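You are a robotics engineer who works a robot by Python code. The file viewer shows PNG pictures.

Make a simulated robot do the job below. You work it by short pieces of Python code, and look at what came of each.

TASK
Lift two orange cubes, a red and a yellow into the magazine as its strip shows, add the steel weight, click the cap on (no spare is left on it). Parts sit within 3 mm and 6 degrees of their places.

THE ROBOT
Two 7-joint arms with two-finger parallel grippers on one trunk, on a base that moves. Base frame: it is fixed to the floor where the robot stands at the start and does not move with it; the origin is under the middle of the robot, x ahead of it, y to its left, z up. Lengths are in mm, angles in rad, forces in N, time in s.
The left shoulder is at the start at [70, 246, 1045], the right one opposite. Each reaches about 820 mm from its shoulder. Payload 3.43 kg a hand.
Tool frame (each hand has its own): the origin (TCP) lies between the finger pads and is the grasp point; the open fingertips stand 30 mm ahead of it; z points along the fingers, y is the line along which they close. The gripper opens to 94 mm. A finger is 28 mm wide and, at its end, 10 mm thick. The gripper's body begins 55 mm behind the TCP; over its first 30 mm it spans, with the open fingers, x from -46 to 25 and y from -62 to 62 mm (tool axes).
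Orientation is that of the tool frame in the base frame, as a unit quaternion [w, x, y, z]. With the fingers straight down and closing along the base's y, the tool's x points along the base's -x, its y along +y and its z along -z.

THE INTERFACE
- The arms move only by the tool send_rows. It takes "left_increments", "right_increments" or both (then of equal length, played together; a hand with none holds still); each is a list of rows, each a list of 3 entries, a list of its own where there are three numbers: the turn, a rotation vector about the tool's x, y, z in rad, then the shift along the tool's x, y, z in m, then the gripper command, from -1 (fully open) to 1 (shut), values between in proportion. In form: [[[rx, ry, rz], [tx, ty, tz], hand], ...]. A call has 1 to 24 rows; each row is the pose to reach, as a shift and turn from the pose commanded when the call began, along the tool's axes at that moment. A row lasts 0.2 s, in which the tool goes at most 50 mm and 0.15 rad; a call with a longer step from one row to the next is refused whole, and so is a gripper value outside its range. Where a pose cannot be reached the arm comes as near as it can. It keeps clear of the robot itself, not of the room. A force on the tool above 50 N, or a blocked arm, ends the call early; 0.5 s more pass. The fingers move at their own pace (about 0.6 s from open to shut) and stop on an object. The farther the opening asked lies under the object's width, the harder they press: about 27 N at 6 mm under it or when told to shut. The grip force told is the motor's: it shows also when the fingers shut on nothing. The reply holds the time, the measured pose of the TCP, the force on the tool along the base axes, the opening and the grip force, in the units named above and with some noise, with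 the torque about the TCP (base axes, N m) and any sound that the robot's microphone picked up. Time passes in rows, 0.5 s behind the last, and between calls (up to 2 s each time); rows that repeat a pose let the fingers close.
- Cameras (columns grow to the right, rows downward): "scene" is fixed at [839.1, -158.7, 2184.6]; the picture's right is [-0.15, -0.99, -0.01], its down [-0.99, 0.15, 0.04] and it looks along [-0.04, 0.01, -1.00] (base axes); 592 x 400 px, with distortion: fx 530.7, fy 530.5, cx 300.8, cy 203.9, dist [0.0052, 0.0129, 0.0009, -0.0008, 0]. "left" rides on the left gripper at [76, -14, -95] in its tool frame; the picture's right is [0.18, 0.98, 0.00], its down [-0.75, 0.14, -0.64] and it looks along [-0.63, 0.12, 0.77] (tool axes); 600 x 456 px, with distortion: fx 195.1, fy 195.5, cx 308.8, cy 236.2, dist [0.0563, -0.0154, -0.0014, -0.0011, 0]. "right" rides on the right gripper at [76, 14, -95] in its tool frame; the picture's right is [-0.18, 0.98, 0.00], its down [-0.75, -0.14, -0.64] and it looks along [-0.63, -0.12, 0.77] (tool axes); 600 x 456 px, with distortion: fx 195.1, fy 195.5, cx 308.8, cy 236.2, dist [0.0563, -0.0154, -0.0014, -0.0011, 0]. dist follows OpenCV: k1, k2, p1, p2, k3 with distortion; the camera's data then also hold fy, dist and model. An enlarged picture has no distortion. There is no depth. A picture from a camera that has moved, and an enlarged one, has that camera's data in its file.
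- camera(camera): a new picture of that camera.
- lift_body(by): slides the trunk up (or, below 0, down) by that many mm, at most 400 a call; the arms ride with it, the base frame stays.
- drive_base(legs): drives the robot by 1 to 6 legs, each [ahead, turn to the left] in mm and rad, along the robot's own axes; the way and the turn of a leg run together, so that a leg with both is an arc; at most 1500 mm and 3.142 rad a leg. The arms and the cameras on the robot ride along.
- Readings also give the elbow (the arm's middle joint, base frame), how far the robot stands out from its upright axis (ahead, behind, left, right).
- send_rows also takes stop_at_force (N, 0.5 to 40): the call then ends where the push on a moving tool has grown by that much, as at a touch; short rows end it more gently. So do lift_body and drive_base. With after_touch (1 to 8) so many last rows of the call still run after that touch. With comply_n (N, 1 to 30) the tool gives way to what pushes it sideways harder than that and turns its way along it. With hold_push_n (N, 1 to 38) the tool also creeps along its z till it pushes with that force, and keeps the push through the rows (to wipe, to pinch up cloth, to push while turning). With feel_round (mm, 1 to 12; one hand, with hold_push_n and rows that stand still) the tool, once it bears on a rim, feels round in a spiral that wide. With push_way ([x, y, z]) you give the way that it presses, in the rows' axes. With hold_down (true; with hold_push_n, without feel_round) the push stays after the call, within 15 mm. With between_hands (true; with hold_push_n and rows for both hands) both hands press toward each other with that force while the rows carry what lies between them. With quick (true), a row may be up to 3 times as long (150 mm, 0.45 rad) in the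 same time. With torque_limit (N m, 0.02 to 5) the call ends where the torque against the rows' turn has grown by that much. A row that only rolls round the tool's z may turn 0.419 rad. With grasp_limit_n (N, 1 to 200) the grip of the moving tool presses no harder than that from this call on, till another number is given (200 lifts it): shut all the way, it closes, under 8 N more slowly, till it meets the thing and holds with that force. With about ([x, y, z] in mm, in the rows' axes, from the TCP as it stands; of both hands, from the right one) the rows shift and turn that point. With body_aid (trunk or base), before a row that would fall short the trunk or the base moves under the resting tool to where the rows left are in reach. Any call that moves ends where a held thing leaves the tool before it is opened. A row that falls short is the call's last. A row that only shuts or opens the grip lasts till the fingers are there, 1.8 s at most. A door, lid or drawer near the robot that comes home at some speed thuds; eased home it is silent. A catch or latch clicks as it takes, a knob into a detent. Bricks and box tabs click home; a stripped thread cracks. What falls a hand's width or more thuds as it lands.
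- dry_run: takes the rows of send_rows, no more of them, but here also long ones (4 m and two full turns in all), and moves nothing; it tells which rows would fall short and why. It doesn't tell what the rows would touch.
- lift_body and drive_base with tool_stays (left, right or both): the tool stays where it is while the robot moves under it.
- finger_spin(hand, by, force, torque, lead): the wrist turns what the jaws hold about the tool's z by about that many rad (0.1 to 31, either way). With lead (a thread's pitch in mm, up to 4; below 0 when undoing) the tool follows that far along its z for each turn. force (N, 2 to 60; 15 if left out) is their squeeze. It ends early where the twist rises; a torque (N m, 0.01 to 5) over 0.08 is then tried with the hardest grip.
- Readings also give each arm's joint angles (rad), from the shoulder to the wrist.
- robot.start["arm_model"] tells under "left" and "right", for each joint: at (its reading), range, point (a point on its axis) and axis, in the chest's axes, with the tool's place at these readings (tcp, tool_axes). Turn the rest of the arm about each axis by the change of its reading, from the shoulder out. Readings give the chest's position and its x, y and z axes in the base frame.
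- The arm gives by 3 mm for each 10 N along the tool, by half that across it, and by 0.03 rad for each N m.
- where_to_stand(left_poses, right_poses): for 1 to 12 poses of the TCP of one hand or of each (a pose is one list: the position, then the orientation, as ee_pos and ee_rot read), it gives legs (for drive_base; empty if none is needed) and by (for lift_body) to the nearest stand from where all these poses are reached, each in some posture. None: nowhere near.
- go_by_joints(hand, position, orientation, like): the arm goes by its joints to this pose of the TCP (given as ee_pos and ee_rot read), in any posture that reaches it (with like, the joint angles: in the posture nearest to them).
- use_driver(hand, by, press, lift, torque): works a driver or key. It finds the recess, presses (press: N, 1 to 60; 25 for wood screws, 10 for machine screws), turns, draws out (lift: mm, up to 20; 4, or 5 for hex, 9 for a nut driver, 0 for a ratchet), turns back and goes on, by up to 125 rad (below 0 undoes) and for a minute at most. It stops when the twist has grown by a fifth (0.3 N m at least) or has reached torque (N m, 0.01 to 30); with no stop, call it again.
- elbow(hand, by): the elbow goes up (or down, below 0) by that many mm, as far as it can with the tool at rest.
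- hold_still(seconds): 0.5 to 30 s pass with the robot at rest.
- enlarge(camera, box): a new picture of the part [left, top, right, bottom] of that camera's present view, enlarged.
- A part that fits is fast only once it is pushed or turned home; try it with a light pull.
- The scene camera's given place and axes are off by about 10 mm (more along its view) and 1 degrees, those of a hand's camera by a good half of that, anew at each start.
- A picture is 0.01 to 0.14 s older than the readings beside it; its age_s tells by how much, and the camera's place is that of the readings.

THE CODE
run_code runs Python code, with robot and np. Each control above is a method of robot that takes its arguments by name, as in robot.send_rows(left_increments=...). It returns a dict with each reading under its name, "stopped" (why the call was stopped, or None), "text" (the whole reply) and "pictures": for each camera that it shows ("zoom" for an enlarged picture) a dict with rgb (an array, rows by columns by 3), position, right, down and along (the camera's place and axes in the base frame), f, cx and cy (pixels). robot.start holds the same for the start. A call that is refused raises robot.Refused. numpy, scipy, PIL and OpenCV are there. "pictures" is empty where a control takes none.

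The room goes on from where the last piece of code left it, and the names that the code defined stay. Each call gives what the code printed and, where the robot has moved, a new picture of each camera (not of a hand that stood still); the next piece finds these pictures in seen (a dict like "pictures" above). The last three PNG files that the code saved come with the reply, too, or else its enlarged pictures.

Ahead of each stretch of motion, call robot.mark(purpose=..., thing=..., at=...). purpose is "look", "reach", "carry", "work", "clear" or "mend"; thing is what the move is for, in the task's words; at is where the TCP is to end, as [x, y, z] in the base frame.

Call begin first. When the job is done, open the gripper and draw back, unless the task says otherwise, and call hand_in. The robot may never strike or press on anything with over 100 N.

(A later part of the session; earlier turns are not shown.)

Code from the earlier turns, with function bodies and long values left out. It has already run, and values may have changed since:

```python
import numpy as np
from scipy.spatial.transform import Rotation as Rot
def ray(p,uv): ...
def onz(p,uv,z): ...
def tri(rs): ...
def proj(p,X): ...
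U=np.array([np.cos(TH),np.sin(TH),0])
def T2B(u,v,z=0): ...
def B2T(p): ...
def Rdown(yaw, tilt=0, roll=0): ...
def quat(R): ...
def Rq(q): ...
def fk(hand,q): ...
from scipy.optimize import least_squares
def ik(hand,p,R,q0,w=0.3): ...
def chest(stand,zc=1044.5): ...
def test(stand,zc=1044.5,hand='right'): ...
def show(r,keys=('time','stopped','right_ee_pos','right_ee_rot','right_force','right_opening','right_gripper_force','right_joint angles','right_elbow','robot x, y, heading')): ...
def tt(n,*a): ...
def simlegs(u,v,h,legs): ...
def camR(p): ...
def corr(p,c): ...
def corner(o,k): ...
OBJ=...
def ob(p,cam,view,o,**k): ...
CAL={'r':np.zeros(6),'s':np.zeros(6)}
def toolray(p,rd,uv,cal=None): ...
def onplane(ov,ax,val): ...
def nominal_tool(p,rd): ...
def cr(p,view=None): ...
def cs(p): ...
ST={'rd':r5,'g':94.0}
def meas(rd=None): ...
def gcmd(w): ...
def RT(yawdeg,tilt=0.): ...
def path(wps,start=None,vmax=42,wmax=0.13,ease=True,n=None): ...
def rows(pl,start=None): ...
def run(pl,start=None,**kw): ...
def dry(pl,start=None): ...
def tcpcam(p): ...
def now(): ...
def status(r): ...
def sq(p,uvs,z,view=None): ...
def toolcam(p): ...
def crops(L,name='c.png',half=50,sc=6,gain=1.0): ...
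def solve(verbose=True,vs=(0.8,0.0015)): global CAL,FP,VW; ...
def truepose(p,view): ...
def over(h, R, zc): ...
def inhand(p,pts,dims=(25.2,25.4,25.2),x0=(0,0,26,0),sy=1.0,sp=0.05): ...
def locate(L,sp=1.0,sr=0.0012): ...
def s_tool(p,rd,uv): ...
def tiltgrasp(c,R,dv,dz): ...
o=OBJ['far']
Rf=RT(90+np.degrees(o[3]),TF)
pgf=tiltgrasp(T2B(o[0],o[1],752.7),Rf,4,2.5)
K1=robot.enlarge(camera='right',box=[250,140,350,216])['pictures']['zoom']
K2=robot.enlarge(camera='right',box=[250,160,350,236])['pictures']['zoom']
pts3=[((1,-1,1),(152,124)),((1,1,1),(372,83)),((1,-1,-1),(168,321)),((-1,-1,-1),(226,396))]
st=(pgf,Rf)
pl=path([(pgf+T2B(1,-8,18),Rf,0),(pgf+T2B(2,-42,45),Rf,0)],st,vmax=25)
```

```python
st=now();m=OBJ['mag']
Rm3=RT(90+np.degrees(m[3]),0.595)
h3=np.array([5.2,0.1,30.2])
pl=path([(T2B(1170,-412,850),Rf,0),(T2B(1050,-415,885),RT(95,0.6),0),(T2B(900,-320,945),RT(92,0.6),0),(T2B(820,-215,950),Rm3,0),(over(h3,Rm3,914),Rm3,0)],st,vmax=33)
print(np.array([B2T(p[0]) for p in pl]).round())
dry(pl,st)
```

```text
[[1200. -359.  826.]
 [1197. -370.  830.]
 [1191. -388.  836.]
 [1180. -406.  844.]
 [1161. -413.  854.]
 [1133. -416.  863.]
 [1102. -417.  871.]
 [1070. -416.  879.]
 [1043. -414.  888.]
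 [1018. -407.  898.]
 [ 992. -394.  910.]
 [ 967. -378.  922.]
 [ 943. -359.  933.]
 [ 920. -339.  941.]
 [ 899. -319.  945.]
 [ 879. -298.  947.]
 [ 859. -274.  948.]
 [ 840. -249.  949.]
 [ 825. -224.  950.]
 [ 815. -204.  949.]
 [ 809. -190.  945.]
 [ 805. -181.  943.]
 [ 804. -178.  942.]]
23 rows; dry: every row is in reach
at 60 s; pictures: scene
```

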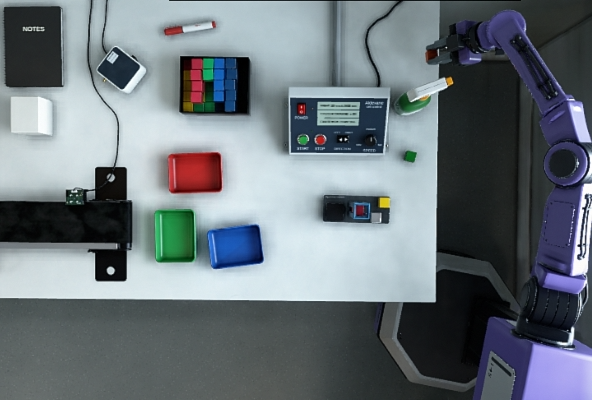

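```python
r=run(pl,st)
```

```text
t 64.8 stopped None | T [ 805.8 -179.3  943.1] yaw 89.36 zT [ 0.005  0.568 -0.823] y_z 0.0011 | F [0.0, -0.1, -0.3] M [-0.03, -0.02, 0.02] open 25.1 grip 26.4
  q [2.843, -0.272, -0.567, 2.278, 1.625, -0.805, -1.494] elbow [ 582. -429. 1306.] chest z 1044.7
  >> right joints allow a turn about the tool's z of: [4.363, -1.396]
at 65 s; pictures: scene, right
```

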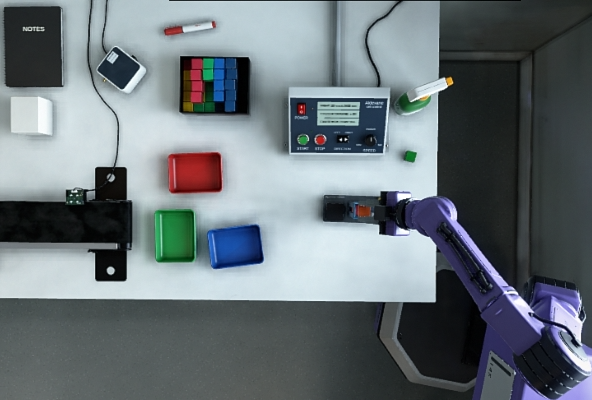

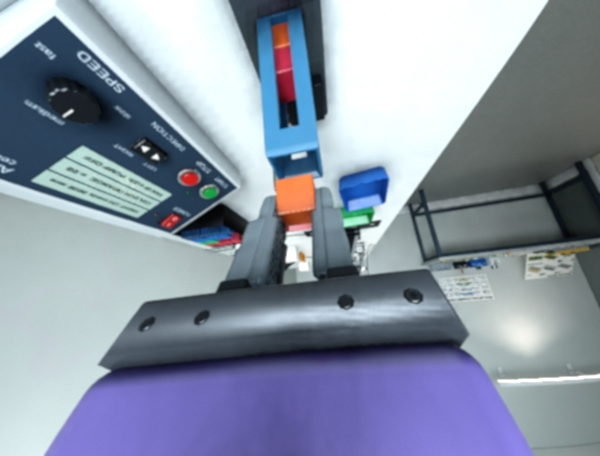

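```python
M1=robot.enlarge(camera='right',box=[250,135,350,211])['pictures']['zoom']
print(B2T(tcpcam(M1)[0]))
for n in ['mago','mag','magi']: print(n,{k:proj(cr(M1),corner(OBJ[n],k))[0].round().tolist() for k in ['BR','FR','FL','BL']})
```

```text
[ 805.115 -178.808  943.405]
mago {'BR': [90.0, 104.0], 'FR': [411.0, 40.0], 'FL': [438.0, 228.0], 'BL': [184.0, 273.0]}
mag {'BR': [100.0, 135.0], 'FR': [409.0, 75.0], 'FL': [436.0, 250.0], 'BL': [189.0, 293.0]}
magi {'BR': [120.0, 142.0], 'FR': [395.0, 88.0], 'FL': [422.0, 245.0], 'BL': [198.0, 285.0]}
at 65 s; pictures: 147_zoom.png
```

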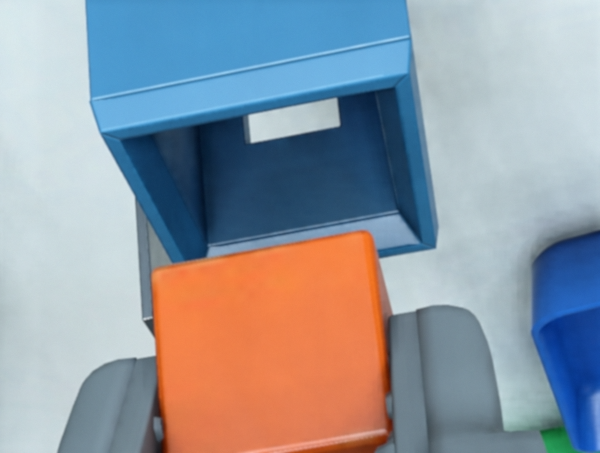

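```python
st=locate([(M1,'mago',dict(BR=(90,100),FR=(410,36))),(M1,'mag',dict(BR=(100,134),FR=(408,73),FL=(436,247))),(M1,'magi',dict(BR=(120,140),FR=(395,86),FL=(422,243)))])
pe=over(h3,Rm3,892.4)
pl=path([(pe+[0,0,13],Rm3,0),(pe,Rm3,0)],st,vmax=9)
print([B2T(p[0]).round(1) for p in pl])
r=run(pl,st,stop_at_force=5)
M2=robot.enlarge(camera='right',box=[250,150,350,226])['pictures']['zoom']
M3=robot.enlarge(camera='scene',box=[335,185,415,239])['pictures']['zoom']
```

```text
located [ 805.14 -178.7   943.65] corr [ 0.024  0.253  0.043 -0.    -0.     0.   ] res [-0.2  1.5  0.3  1.9 -0.2 -1.6  0.4 -0.8 -0.1  0.5 -0.1 -0.9 -0.3 -0.2  0.3 -0.3]
[array([ 804.6, -178.2,  940.8]), array([ 804. , -177.6,  935. ]), array([ 803.9, -177.6,  929.1]), array([ 803.9, -177.6,  923.3]), array([ 803.9, -177.6,  920.3])]
t 66.4 stopped None | T [ 802.8 -176.9  920. ] yaw 89.31 zT [ 0.009  0.563 -0.827] y_z -0.0021 | F [-1.0, -0.3, 0.5] M [0.06, 0.0, -0.01] open 25.1 grip 26.9
  q [2.801, -0.234, -0.539, 2.285, 1.686, -0.752, -1.592] elbow [ 594. -420. 1307.] chest z 1044.7
  >> right joints allow a turn about the tool's z of: [4.538, -1.396]
at 66 s; pictures: scene, right, 149_zoom.png, 150_zoom.png
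```

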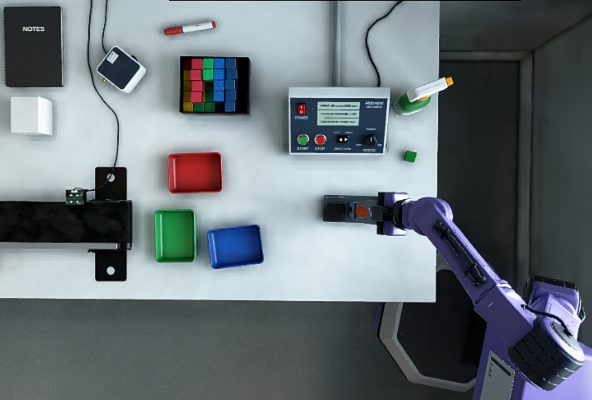

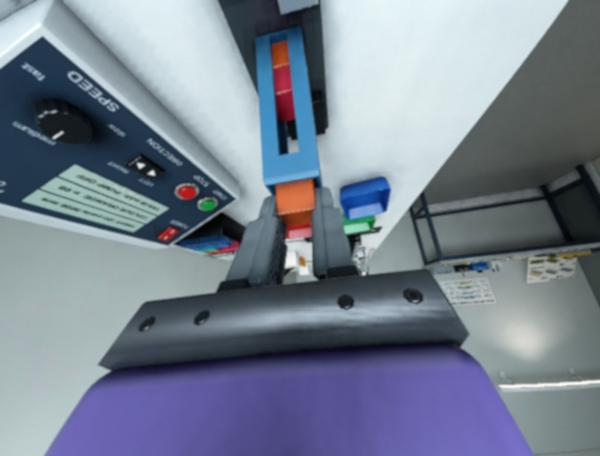

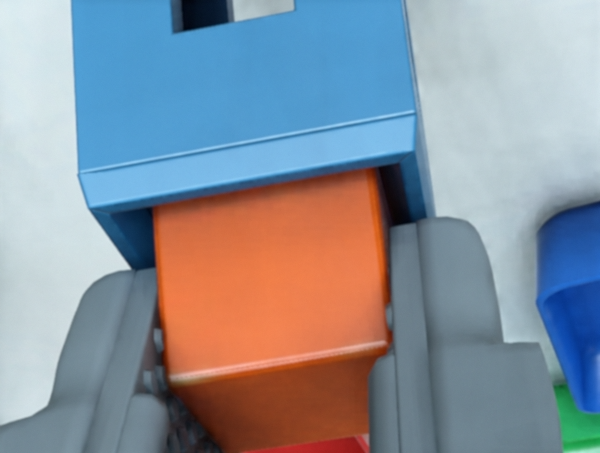

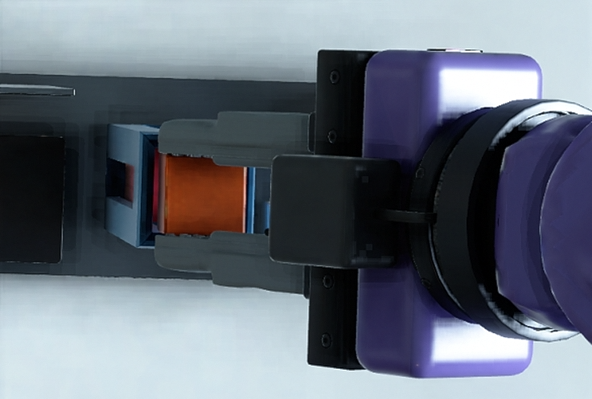

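```python
st=ST['cmd'];o=OBJ['yel'];print(o)
Ry=RT(90+np.degrees(o[3]),0.15)
pgy=tiltgrasp(T2B(o[0],o[1],o[2]-12.6),Ry,-6.9,-3.1);print(B2T(pgy))
pl=[(st[0],st[1],38),(st[0],st[1],38)];ST['g']=38
pl+=path([(T2B(808,-200,946),RT(89.2,0.5),36),(T2B(821,-250,900),RT(89.1,0.25),33),(pgy-38*Ry[:,2],Ry,32)],st,vmax=36)
dry(pl+[(pgy,Ry,32)],st)
robot.mark(purpose='reach',thing='yellow cube',at=pgy.tolist())
r=run(pl,st)
```

```text
[ 823.203 -234.811  777.898   -0.014   25.537]
[ 823.04  -246.193  791.861]
11 rows; dry: every row is in reach
t 69.6 stopped None | T [ 822.2 -252.5  831.6] yaw 89.43 zT [ 0.001  0.154 -0.988] y_z 0.0003 | F [0.1, -0.2, 0.1] M [0.01, 0.06, 0.01] open 32.0 grip 0.1
  q [2.56, -0.195, -0.586, 2.234, 1.25, -0.724, -1.299] elbow [ 619. -362. 1273.] chest z 1045.2
  >> right joints allow a turn about the tool's z of: [1.396, -3.142]
at 70 s; pictures: scene, right
```

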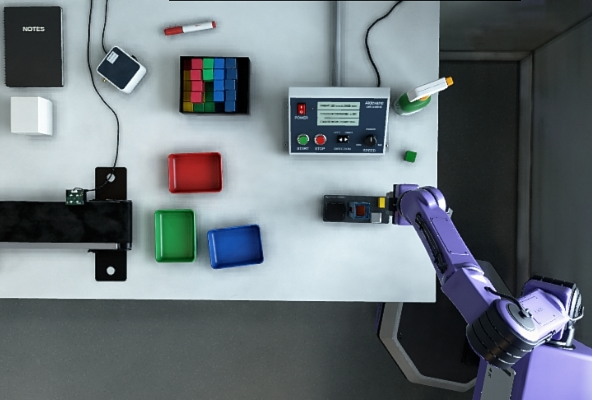

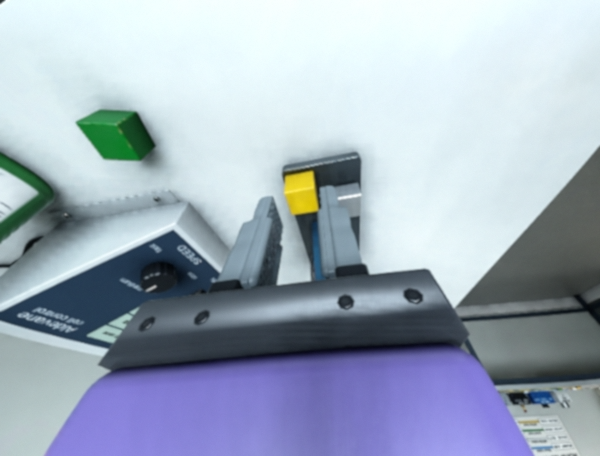

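```python
N1=robot.enlarge(camera='right',box=[255,150,355,226])['pictures']['zoom']
N2=robot.enlarge(camera='right',box=[240,170,380,290])['pictures']['zoom']
print(B2T(tcpcam(N1)[0]))
for n in ['yel','steel']: print(n,{k:proj(cr(N1),corner(OBJ[n],k))[0].round().tolist() for k in ['BR','FR','FL','BL']})
```

```text
[ 822.244 -251.261  831.217]
yel {'BR': [175.0, 250.0], 'FR': [357.0, 219.0], 'FL': [384.0, 359.0], 'BL': [220.0, 385.0]}
steel {'BR': [468.0, 287.0], 'FR': [644.0, 259.0], 'FL': [640.0, 387.0], 'BL': [482.0, 411.0]}
at 70 s; pictures: 155_zoom.png, 156_zoom.png
```

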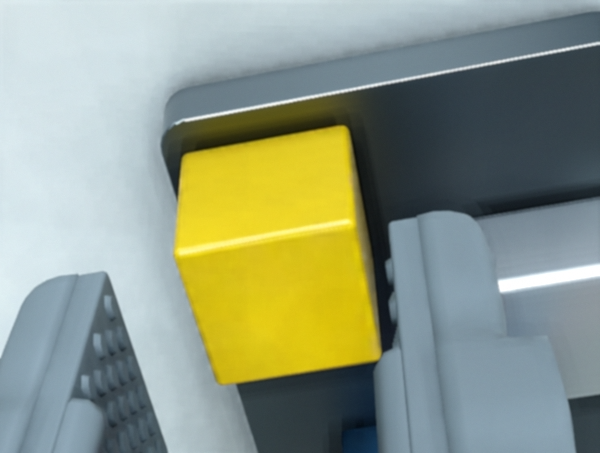

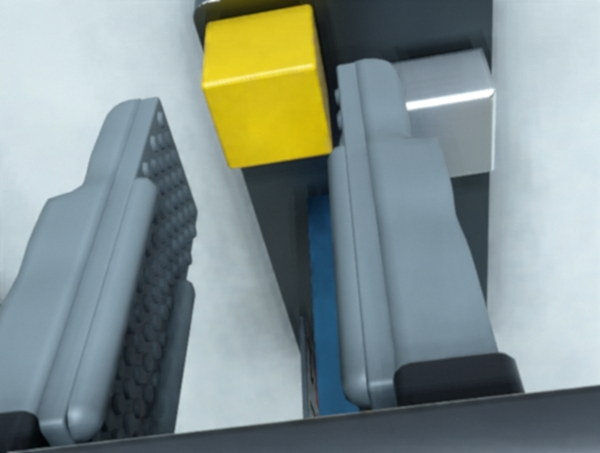

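```python
st=locate([(N1,'yel',dict(BR=(173,254),FR=(355,222),FL=(382,361),BL=(218,386)))])
pg=pgy+0.6*U
pl=path([(pg-22*Ry[:,2],Ry,32),(pg,Ry,32)],st,vmax=10)
r=run(pl,st,stop_at_force=4)
if not r['stopped']:
    r=run([(pg,Ry,0)],(pg,Ry))
N3=robot.enlarge(camera='right',box=[250,160,350,236])['pictures']['zoom']
N4=robot.enlarge(camera='scene',box=[335,185,415,239])['pictures']['zoom']
print(B2T(tcpcam(N3)[0]))
```

```text
located [ 821.87 -251.62  831.18] corr [ 0.296 -0.315 -0.283 -0.     0.     0.   ] res [ 0.3 -1.4  0.2  0.  -0.5  0.6  0.1  0.8]
t 71.8 stopped None | T [ 824.5 -246.1  792.3] yaw 88.95 zT [ 0.002  0.151 -0.989] y_z 0.0007 | F [0.0, -0.8, 0.4] M [0.0, 0.0, 0.02] open 32.0 grip 0.0
  q [2.457, -0.122, -0.541, 2.192, 1.328, -0.625, -1.408] elbow [ 640. -343. 1253.] chest z 1046.0
  >> right joints allow a turn about the tool's z of: [4.363, -3.491]
t 72.4 stopped None | T [ 824.3 -248.1  792.2] yaw 88.95 zT [ 0.002  0.151 -0.989] y_z 0.0007 | F [0.1, 0.3, 0.7] M [0.02, 0.01, 0.02] open 25.0 grip 26.8
  q [2.457, -0.119, -0.541, 2.194, 1.33, -0.621, -1.414] elbow [ 640. -340. 1254.] chest z 1046.0
  >> right joints allow a turn about the tool's z of: [4.363, -3.491]
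[ 823.696 -247.519  792.594]
at 72 s; pictures: scene, right, 159_zoom.png, 160_zoom.png
```

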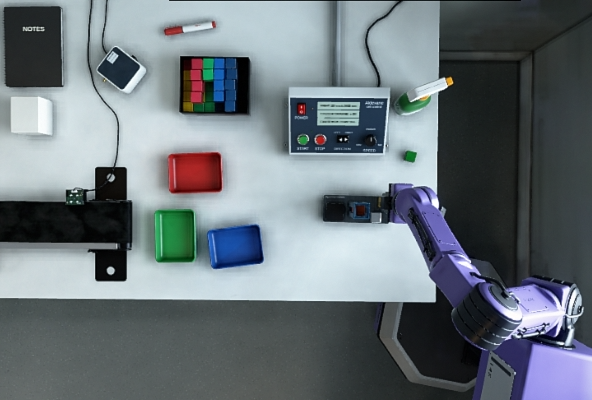

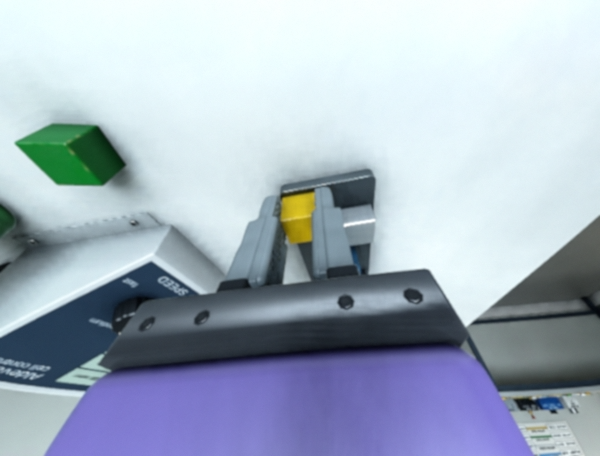

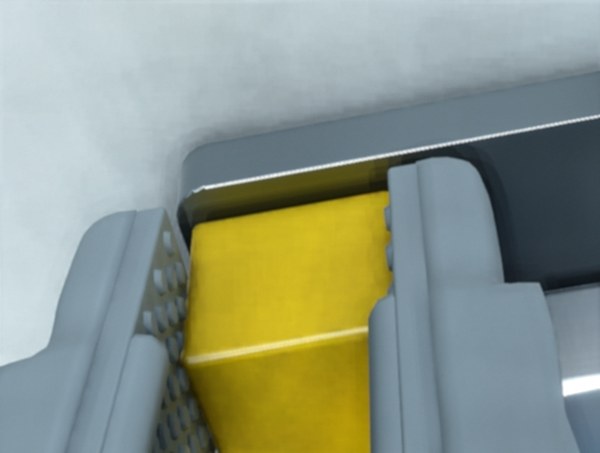

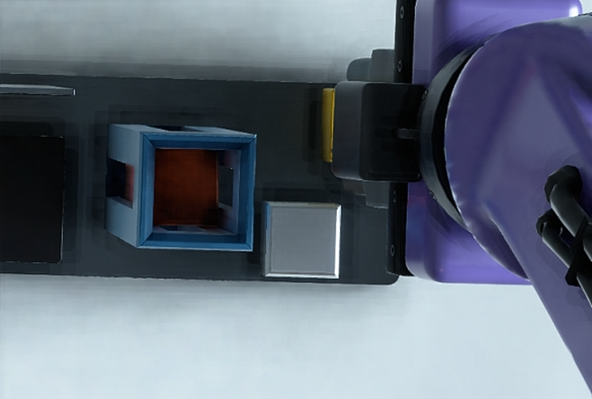

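```python
print('expected',Ry.T@(T2B(o[0],o[1],o[2]-12.6)-pg))
h4=np.r_[Ry.T@(T2B(o[0],o[1],o[2]-12.6)-pg)];h4[1]=0
st=(pg,Ry);Rm4=RT(90+np.degrees(m[3]),0.15)
robot.mark(purpose='carry',thing='yellow cube',at=over(h4,Rm4,892).tolist())
pl=path([(T2B(823,-250,850),Ry,0),(T2B(817,-236,932),Ry,0),(T2B(808,-200,946),Rm4,0),(over(h4,Rm4,914),Rm4,0)],st,vmax=28)
print(np.array([B2T(p[0]) for p in pl]).round())
dry(pl,st)
r=run(pl,st)
```

```text
expected [-7.277  0.6   27.965]
[[ 824. -247.  797.]
 [ 824. -249.  813.]
 [ 823. -250.  836.]
 [ 823. -250.  860.]
 [ 821. -248.  886.]
 [ 820. -243.  912.]
 [ 817. -237.  930.]
 [ 813. -221.  941.]
 [ 807. -197.  946.]
 [ 805. -181.  943.]
 [ 804. -176.  941.]]
11 rows; dry: every row is in reach
t 75.1 stopped None | T [ 804.8 -176.1  939.4] yaw 89.43 zT [ 0.001  0.151 -0.989] y_z 0.0001 | F [-0.6, 0.8, -1.5] M [-0.01, 0.01, 0.0] open 25.0 grip 27.0
  q [2.745, -0.248, -0.501, 1.988, 0.906, -1.014, -0.675] elbow [ 593. -405. 1295.] chest z 1045.7
  >> right joints allow a turn about the tool's z of: [0.524, -3.142]
at 75 s; pictures: scene, right
```

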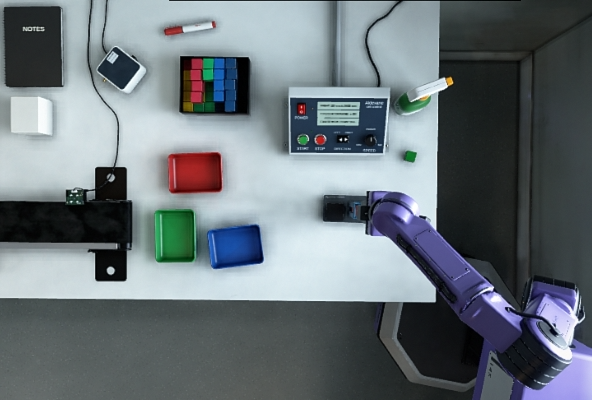

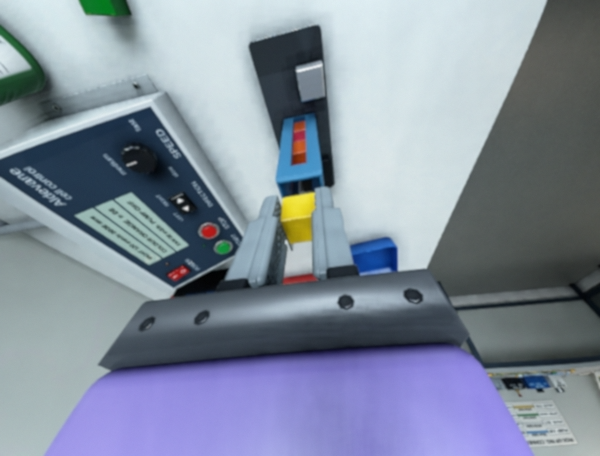

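```python
O1=robot.enlarge(camera='right',box=[250,145,350,221])['pictures']['zoom']
O2=robot.enlarge(camera='right',box=[250,180,350,256])['pictures']['zoom']
print(B2T(tcpcam(O1)[0]))
for n in ['mago','mag','magi']: print(n,{k:proj(cr(O1),corner(OBJ[n],k))[0].round().tolist() for k in ['BR','FR','FL','BL']})
```

```text
[ 804.108 -176.661  940.113]
mago {'BR': [150.0, 201.0], 'FR': [427.0, 151.0], 'FL': [460.0, 370.0], 'BL': [223.0, 407.0]}
mag {'BR': [154.0, 221.0], 'FR': [424.0, 173.0], 'FL': [456.0, 383.0], 'BL': [225.0, 419.0]}
magi {'BR': [171.0, 230.0], 'FR': [413.0, 188.0], 'FL': [443.0, 376.0], 'BL': [233.0, 409.0]}
at 75 s; pictures: 165_zoom.png, 166_zoom.png
```

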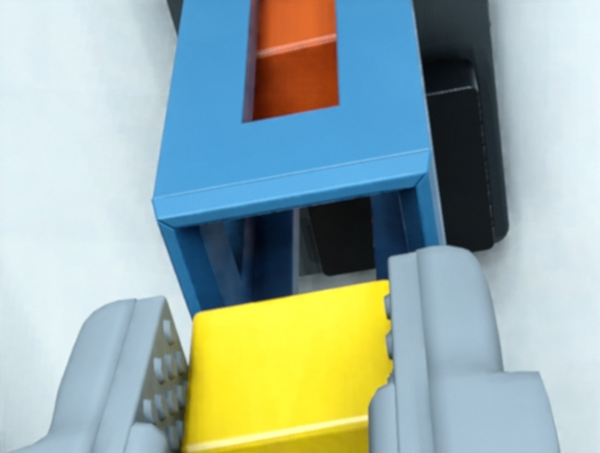

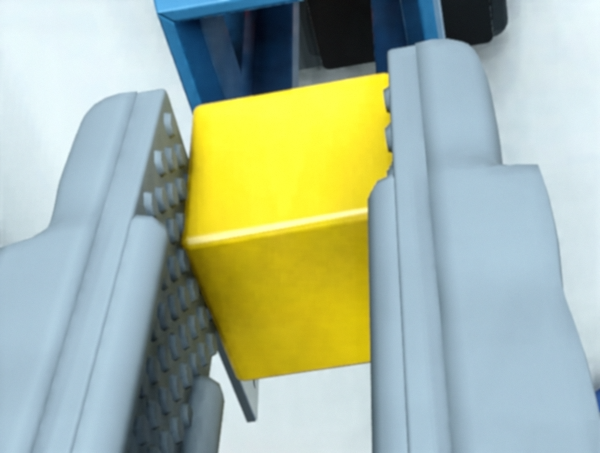

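```python
def inhand2(p,pts,x0,dims=(25.2,25.4,25.2),sd=(1.5,0.3,0.7,0.015)):
    q=toolcam(p)
    def f(x):
        R=Rot.from_euler('y',x[3]).as_matrix()
        r=[proj(q,x[:3]+R@(np.array(k)*np.array(dims)/2))[0]-uv for k,uv in pts]
        return np.r_[np.concatenate(r)/2,(x-x0)/sd]
    s=least_squares(f,np.array(x0,float));print('in hand',s.x[:3].round(2),'pitch',s.x[3].round(3),'res',(2*s.fun[:-4]).round(1));return s.x
h4=inhand2(O2,[((1,-1,1),(193,106)),((1,-1,-1),(183,245)),((-1,-1,-1),(237,381))],np.array([-7.8,0,28.3,0.15]))
st=locate([(O1,'mago',dict(BR=(152,199),FR=(429,149))),(O1,'mag',dict(BR=(157,219),FR=(426,171))),(O1,'magi',dict(BR=(174,228),FR=(415,186)))])
pe=over(h4,Rm4,892.0)
print('lowest finger corner z',(pe+Rm4@np.array([14,0,30]))[2])
pl=path([(pe+[0,0,13],Rm4,0),(pe,Rm4,0)],st,vmax=9)
print([B2T(p[0]).round(1) for p in pl])
r=run(pl,st,stop_at_force=5)
O3=robot.enlarge(camera='right',box=[250,160,350,236])['pictures']['zoom']
```

```text
in hand [-7.38 -0.06 28.25] pitch 0.157 res [ 1.9  0.3 -1.7 -0.2  0.4 -0.1]
located [ 804.39 -176.68  940.49] corr [-0.255  0.305 -0.226 -0.    -0.     0.   ] res [ 0.  -0.1  0.4  0.4 -0.3 -0.2  0.4  0.4 -0.3 -0.2 -0.2 -0.3]
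lowest finger corner z 887.0744491016695
[array([ 804.1, -176.6,  937.8]), array([ 803.8, -176.5,  932.4]), array([ 803.8, -176.5,  927. ]), array([ 803.8, -176.5,  921.5]), array([ 803.8, -176.5,  918.8])]
t 76.8 stopped stopped in row 5 (right hand): the force on the tool changed by as much as was asked; the commanded pose now lies on the row's line, as far along as the tool got | T [ 804.5 -176.6  920.9] yaw 89.42 zT [ 0.003  0.153 -0.988] y_z -0.0012 | F [0.6, 0.7, -1.1] M [-0.01, 0.03, -0.02] open 25.0 grip 26.4
  q [2.712, -0.229, -0.487, 1.997, 0.906, -0.953, -0.707] elbow [ 596. -397. 1292.] chest z 1045.7
  >> right joints allow a turn about the tool's z of: [0.524, -3.84]
  >> stopped in row 5 (right hand): the force on the tool changed by as much as was asked; the commanded pose now lies on the row's line, as far along as the tool got
at 77 s; pictures: scene, right, 168_zoom.png
```

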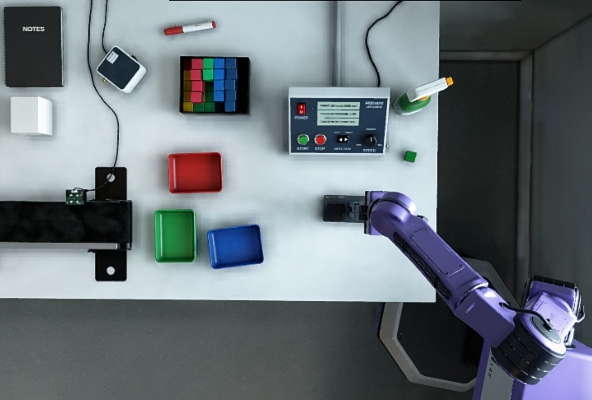

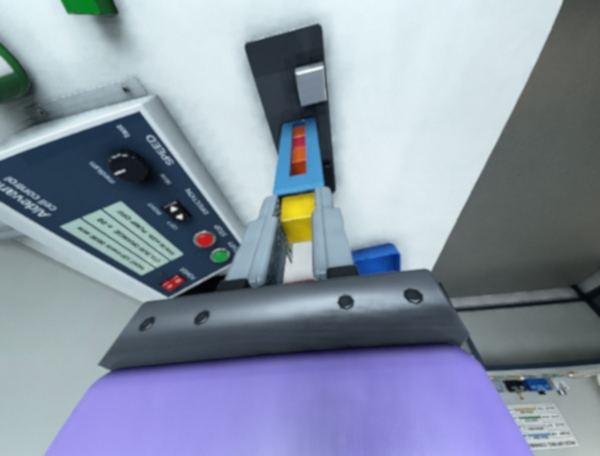

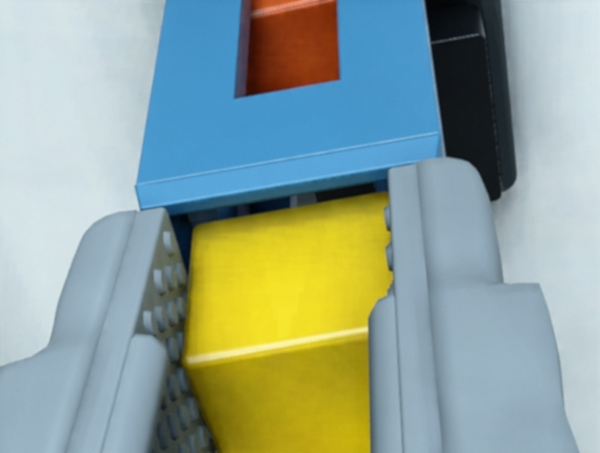

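```python
O4=robot.enlarge(camera='right',box=[250,130,350,206])['pictures']['zoom']
print(B2T(tcpcam(O3)[0]),B2T(tcpcam(O4)[0]))
st=locate([(O3,'mago',dict(BR=(136,186),FR=(438,133)))])
for k in [(1,-1,1),(1,1,1),(-1,-1,1),(-1,1,1)]:
    X=st[0]+st[1]@(h4[:3]+Rot.from_euler('y',h4[3]).as_matrix()@(np.array(k)*12.6))
    print(k,B2T(X)-np.r_[m[:3]])
print('finger',B2T(st[0]+st[1]@np.array([14,16,30]))-m[:3])
crops([(O3,(170,215)),(O3,(400,170))],half=60,sc=5,gain=1.2)
```

```text
[ 804.661 -176.351  922.459] [ 804.661 -176.351  922.459]
located [ 804.32 -175.76  922.41] corr [ 0.442  0.288  0.428 -0.     0.     0.   ] res [ 0.3 -0.6 -0.2  0.7]
(1, -1, 1) [ 13.07  -12.257  -3.12 ]
(1, 1, 1) [-12.128 -11.961  -3.166]
(-1, -1, 1) [13.367 12.94  -3.369]
(-1, 1, 1) [-11.831  13.236  -3.414]
finger [-15.695 -20.095   4.444]
at 77 s; pictures: c.png
```

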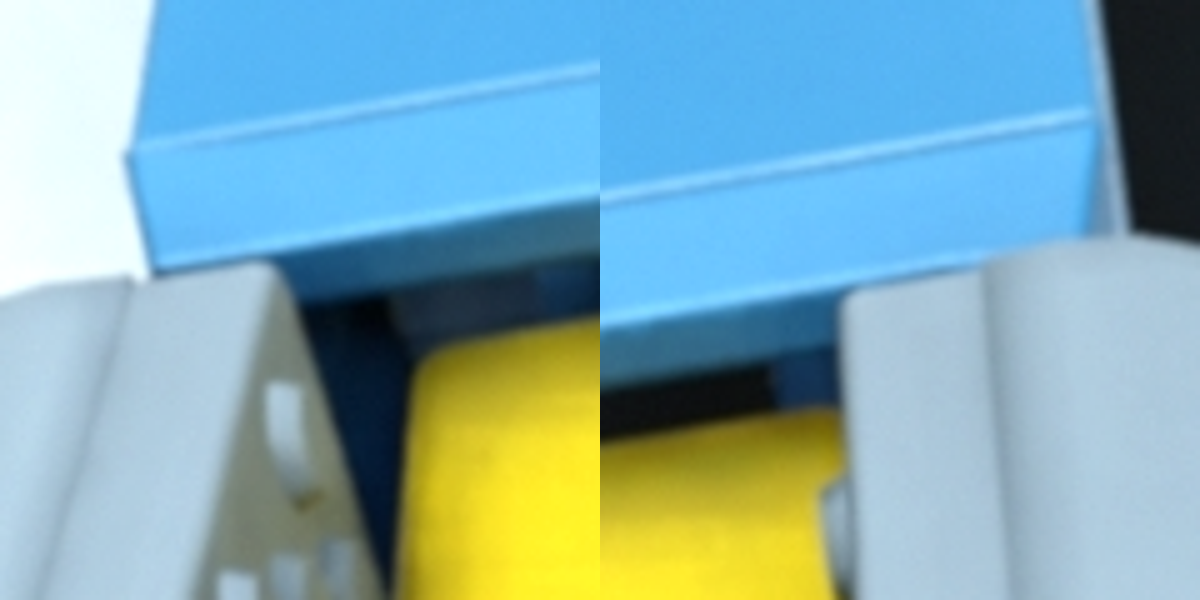

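```python
p1=st[0]+T2B(-0.6,-0.5,-1.0)
o=OBJ['steel'];print(o,OBJ['magb'])
TS=0.25
Rs=RT(90+np.degrees(o[3]),TS)
cst=T2B(o[0],o[1],752.7+9.4)
pgs=tiltgrasp(cst,Rs,-3.0,-0.9);print(B2T(pgs),'block',B2T(pgs+Rs@np.array([-46,0,-55])))
pl=[(p1,st[1],0),(p1,st[1],38),(p1,st[1],38)];ST['g']=38
pl+=path([(T2B(801,-195,945),RT(89.3,0.17),38),(T2B(788,-243,915),RT(89.4,0.23),38),(pgs-40*Rs[:,2],Rs,38)],(p1,st[1]),vmax=34)
print(np.array([np.r_[B2T(p[0]),B2T(p[0]+p[1]@np.array([-46,0,-55]))[1:],B2T(p[0]+p[1]@np.array([-14,0,30]))[1:]] for p in pl]).round())
dry(pl+[(pgs,Rs,36)],st)
robot.mark(purpose='clear',thing='yellow cube',at=T2B(801,-195,945).tolist())
r=run(pl[:3],st)
robot.mark(purpose='reach',thing='steel weight',at=pgs.tolist())
r=run(pl[3:],(p1,st[1]))
```

```text
[ 783.654 -214.559  771.62    -0.01    26.055] [ 804.073 -164.957  752.734   -0.013   37.66 ]
[ 783.546 -224.98   790.267] block [ 783.868 -194.019  854.938]
[[ 804. -176.  921. -139.  983. -158.  894.]
 [ 804. -176.  921. -139.  983. -158.  894.]
 [ 804. -176.  921. -139.  983. -158.  894.]
 [ 803. -181.  931. -144.  993. -163.  904.]
 [ 801. -197.  945. -161. 1007. -178.  918.]
 [ 794. -225.  934. -191.  998. -205.  908.]
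 [ 788. -243.  916. -211.  980. -223.  890.]
 [ 786. -243.  895. -211.  959. -222.  869.]
 [ 785. -241.  868. -210.  932. -220.  842.]
 [ 784. -237.  840. -206.  904. -216.  814.]
 [ 783. -235.  829. -204.  894. -214.  803.]]
12 rows; dry: every row is in reach
t 77.8 stopped None | T [ 804.4 -177.8  921.8] yaw 89.43 zT [ 0.001  0.151 -0.989] y_z 0.0001 | F [0.5, 0.4, 0.4] M [-0.01, -0.01, 0.0] open 38.0 grip 0.1
  q [2.714, -0.23, -0.485, 2.004, 0.906, -0.949, -0.709] elbow [ 596. -397. 1292.] chest z 1045.7
  >> right joints allow a turn about the tool's z of: [0.524, -3.84]
t 80.0 stopped None | T [ 782.5 -236.6  829.7] yaw 89.48 zT [-0.001  0.252 -0.968] y_z 0.0029 | F [0.3, -0.3, -0.2] M [-0.03, 0.0, 0.01] open 38.0 grip 0.2
  q [2.742, 0.01, -0.377, 2.325, 0.995, -0.382, -1.243] elbow [ 663. -410. 1299.] chest z 1046.1
  >> right joints allow a turn about the tool's z of: [4.363, -3.491]
at 80 s; pictures: scene, right
```

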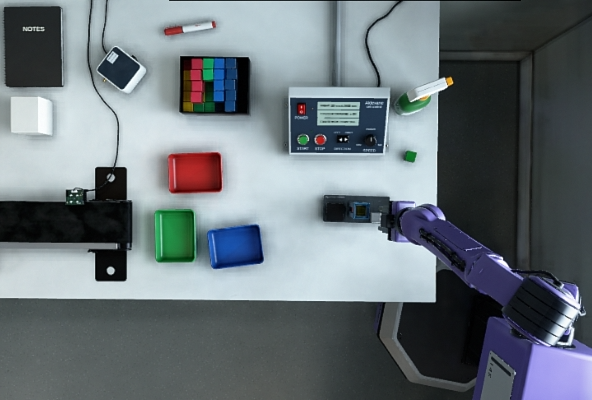

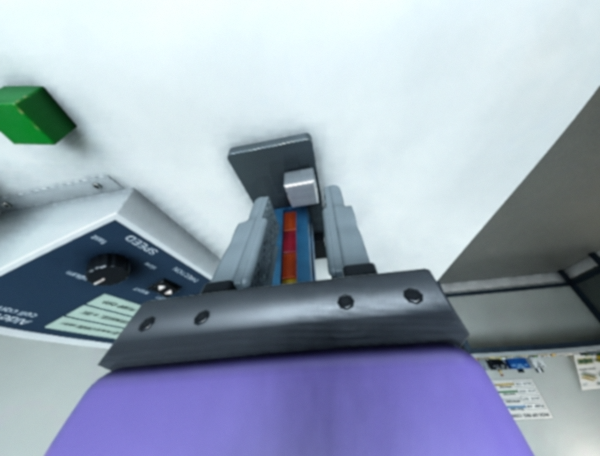

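```python
Q1=robot.enlarge(camera='right',box=[250,140,350,216])['pictures']['zoom']
Q2=robot.enlarge(camera='scene',box=[335,185,415,239])['pictures']['zoom']
print(B2T(tcpcam(Q1)[0]))
for n in ['steel']: print(n,{k:proj(cr(Q1),corner(OBJ[n],k))[0].round().tolist() for k in ['BR','FR','FL','BL']})
print({k:proj(cr(Q1),corner(OBJ['steel']-np.array([0,0,18.8,0,0]),k))[0].round().tolist() for k in ['BR','FR']})
```

```text
[ 782.349 -236.076  831.066]
steel {'BR': [201.0, 274.0], 'FR': [383.0, 242.0], 'FL': [409.0, 375.0], 'BL': [247.0, 401.0]}
{'BR': [204.0, 192.0], 'FR': [375.0, 160.0]}
at 80 s; pictures: 175_zoom.png, 176_zoom.png
```

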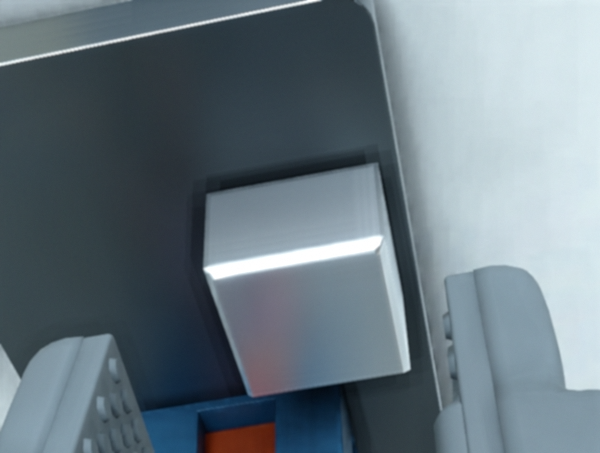

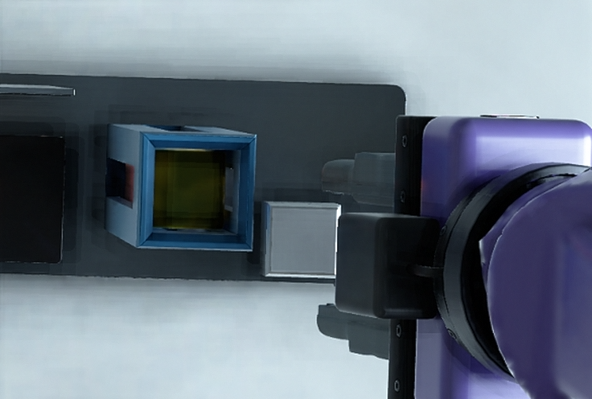

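```python
s0=OBJ['steel'].copy()
SO=[('w',dict(BR=(203,268),FR=(383,236),FL=(410,371))),('t',dict(BR=(213,279),FR=(376,251),BL=(251,397))),('b',dict(BR=(207,194),FR=(378,163)))]
def f(x):
    q=corr(Q1,CAL['r']+x[:6]);u,v,zt,w,c,yaw=x[6:]
    O={'w':[u,v,zt-c,yaw,w],'t':[u,v,zt,yaw,w-2*c],'b':[u,v,752.7+c,yaw,w]}
    r=[(proj(q,corner(O[n],k))[0]-uv)/1.5 for n,d in SO for k,uv in d.items()]
    return np.r_[np.concatenate(r),x[:3]/1.0,x[3:6]/.0012,(u-s0[0])/.3,(v-s0[1])/.3,(yaw-s0[3])/.005,(w-26)/.4]
s=least_squares(f,np.r_[np.zeros(6),s0[:3],26,1.2,s0[3]],x_scale='jac');print(s.x,(s.fun*1.5).round(1))
st=tcpcam(corr(Q1,s.x[:6]));print(B2T(st[0]));SX=s.x[6:]
```

```text
[  -0.159    0.22     0.138    0.      -0.      -0.     783.636 -214.577  772.065   26.094    1.186   -0.013] [-0.9  0.9  1.1  1.2 -0.5 -0.9 -0.7  0.5  1.5 -0.1  1.9 -1.9 -1.6  0.1 -1.  -0.  -0.2  0.3  0.2  0.2 -0.1 -0.3 -0.1 -0.1 -0.7  0.4]
[ 782.561 -235.884  831.14 ]
at 80 s; pictures: none, as the robot has not moved
```

```python
cst=T2B(SX[0],SX[1],762.4)
Rs=RT(90+np.degrees(SX[5]),TS)
pgs=tiltgrasp(cst,Rs,-2.5,-1.2);print(B2T(pgs),'lowest corner',B2T(pgs+Rs@np.array([14,0,30])))
pl=path([(pgs-18*Rs[:,2],Rs,37),(pgs,Rs,36)],st,vmax=11)
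r=run(pl,st,stop_at_force=5)
if not r['stopped']:
    r=run([(pgs,Rs,0)],(pgs,Rs))
Q3=robot.enlarge(camera='right',box=[250,168,350,244])['pictures']['zoom']
print(B2T(tcpcam(Q3)[0]))
```

```text
[ 783.509 -224.498  790.267] lowest corner [ 783.43  -230.64   757.736]
t 82.2 stopped None | T [ 783.6 -223.5  789.9] yaw 88.9 zT [ 0.002  0.251 -0.968] y_z 0.0027 | F [-0.3, -0.3, -1.1] M [0.04, -0.01, -0.01] open 36.3 grip 0.0
  q [2.616, 0.147, -0.312, 2.26, 0.984, -0.222, -1.339] elbow [ 703. -388. 1277.] chest z 1046.1
  >> right joints allow a turn about the tool's z of: [4.538, -3.84]
t 82.8 stopped None | T [ 783.5 -223.5  789.9] yaw 88.88 zT [ 0.005  0.251 -0.968] y_z -0.0001 | F [0.5, -0.6, 1.3] M [0.02, -0.03, -0.01] open 25.2 grip 26.9
  q [2.616, 0.147, -0.312, 2.258, 0.984, -0.222, -1.339] elbow [ 703. -388. 1277.] chest z 1046.1
  >> right joints allow a turn about the tool's z of: [4.538, -3.84]
[ 783.426 -224.391  788.921]
at 83 s; pictures: scene, right, 179_zoom.png
```

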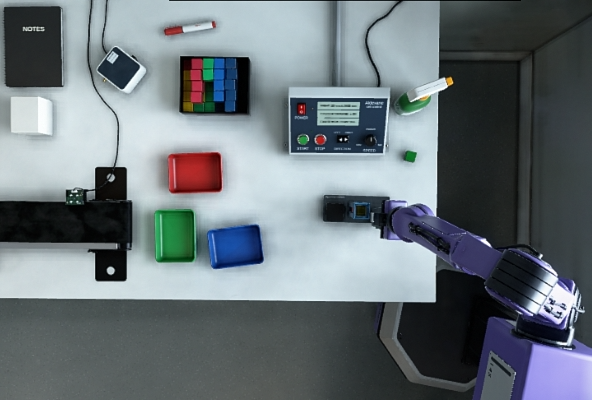

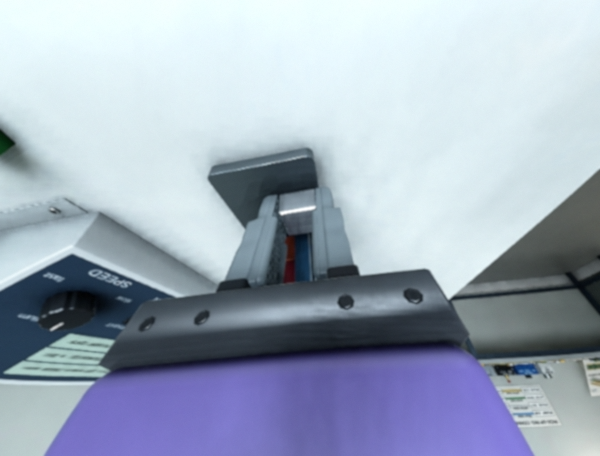

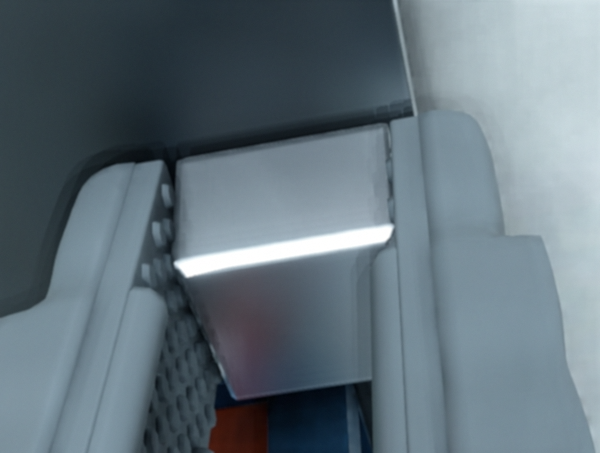

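```python
st=(pgs,Rs);m=OBJ['mag']
robot.mark(purpose='carry',thing='steel weight',at=T2B(804,-175,920).tolist())
pl=path([(pgs+T2B(0,-7,38),Rs,0)],st,vmax=18)
r=run(pl,st)
Q4=robot.enlarge(camera='right',box=[250,168,350,244])['pictures']['zoom']
```

```text
t 84.1 stopped None | T [ 784.2 -232.4  827. ] yaw 89.04 zT [ 0.005  0.251 -0.968] y_z -0.0005 | F [0.9, 0.8, -0.3] M [-0.04, -0.01, -0.02] open 25.2 grip 26.7
  q [2.717, 0.009, -0.372, 2.304, 1.005, -0.384, -1.234] elbow [ 667. -408. 1299.] chest z 1045.9
  >> right joints allow a turn about the tool's z of: [4.363, -3.665]
at 84 s; pictures: scene, right, 182_zoom.png
```

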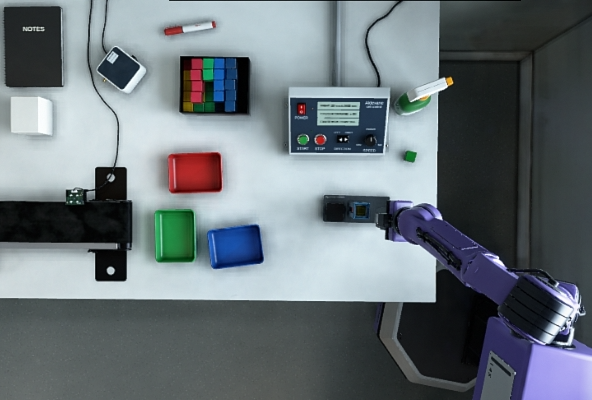

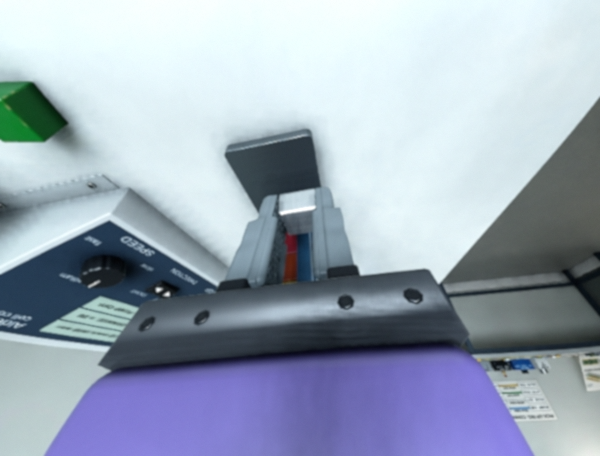

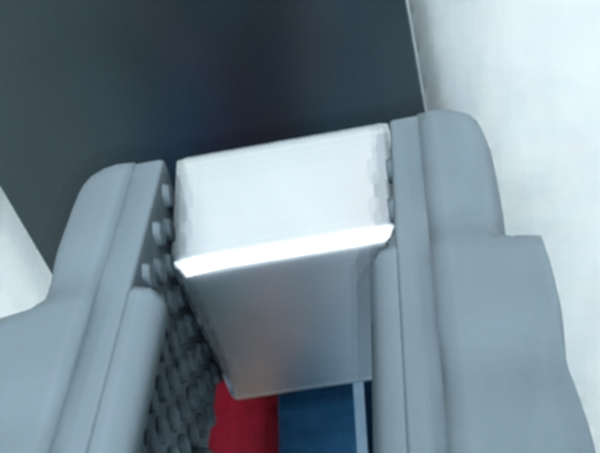

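```python
e5=Rs.T@(cst-pgs);print('expected',e5)
a=(26.1-2.4)/26.1;b=(19.3-2.4)/19.3
h5=inhand2(Q4,[((1,-1,b),(176,161)),((1,1,b),(389,123)),((1,-1,-b),(173,262)),((1,1,-b),(393,224)),((a,-a,-1),(186,277)),((a,a,-1),(386,241)),((-a,-a,-1),(237,399))],np.r_[e5[0],0,e5[2]-0.4,TS],dims=(26.1,26.1,19.3))
Rm5=RT(90+np.degrees(m[3]),TS)
st=ST['cmd']
pl=path([(T2B(787,-236,880),Rs,0),(T2B(793,-222,932),Rs,0),(T2B(801,-195,942),Rm5,0),(over(h5,Rm5,910),Rm5,0)],st,vmax=25)
print(np.array([np.r_[B2T(p[0]),B2T(p[0]+p[1]@h5[:3])] for p in pl]).round())
dry(pl,st)
r=run(pl,st)
```

```text
expected [-2.719  0.    29.456]
in hand [-2.85 -0.13 29.45] pitch 0.24 res [ 1.2 -0.4 -1.2  2.  -2.7 -0.4  4.   1.6 -2.9 -2.1  2.6  1.5 -0.6 -2.4]
[[ 784. -233.  834.  784. -223.  807.]
 [ 785. -235.  852.  785. -225.  824.]
 [ 787. -236.  874.  787. -226.  846.]
 [ 788. -234.  896.  789. -224.  869.]
 [ 791. -229.  920.  791. -219.  892.]
 [ 794. -219.  934.  794. -209.  906.]
 [ 800. -198.  942.  801. -188.  914.]
 [ 803. -181.  940.  803. -171.  912.]
 [ 804. -175.  938.  804. -165.  910.]]
9 rows; dry: every row is in reach
t 86.4 stopped None | T [ 805.8 -174.4  936.7] yaw 88.89 zT [ 0.004  0.249 -0.968] y_z 0.0012 | F [-0.7, -0.6, -0.9] M [-0.04, 0.03, -0.02] open 25.2 grip 27.8
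  q [2.793, -0.202, -0.48, 2.051, 0.932, -0.874, -0.787] elbow [ 604. -416. 1306.] chest z 1045.9
  >> right joints allow a turn about the tool's z of: [0.873, -2.793]
at 86 s; pictures: scene, right
```

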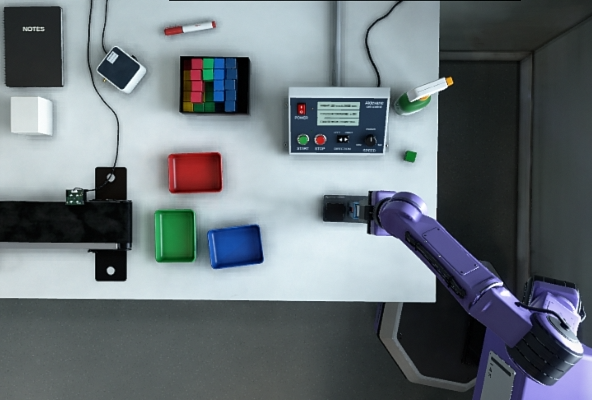

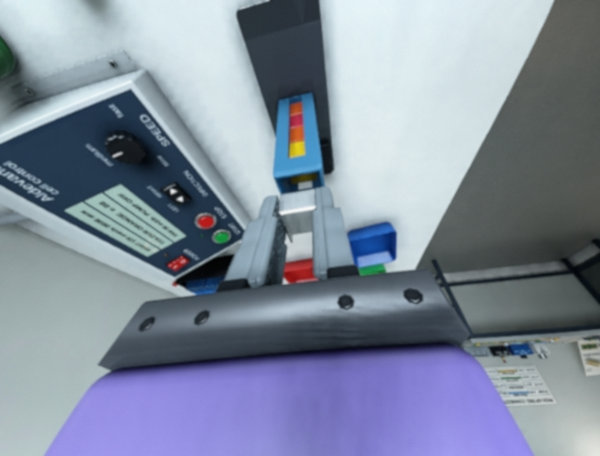

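```python
T1=robot.enlarge(camera='right',box=[250,145,350,221])['pictures']['zoom']
print(B2T(tcpcam(T1)[0]))
for n in ['mago','mag','magi']: print(n,{k:proj(cr(T1),corner(OBJ[n],k))[0].round().tolist() for k in ['BR','FR','FL','BL']})
crops([(T1,(175,215)),(T1,(405,175)),(T1,(190,320)),(T1,(385,280))],half=50,sc=6,gain=1.0)
```

```text
[ 805.474 -174.499  936.131]
mago {'BR': [136.0, 171.0], 'FR': [431.0, 115.0], 'FL': [464.0, 334.0], 'BL': [218.0, 375.0]}
mag {'BR': [142.0, 194.0], 'FR': [428.0, 141.0], 'FL': [461.0, 349.0], 'BL': [221.0, 389.0]}
magi {'BR': [161.0, 203.0], 'FR': [416.0, 156.0], 'FL': [447.0, 343.0], 'BL': [230.0, 379.0]}
at 86 s; pictures: c.png
```

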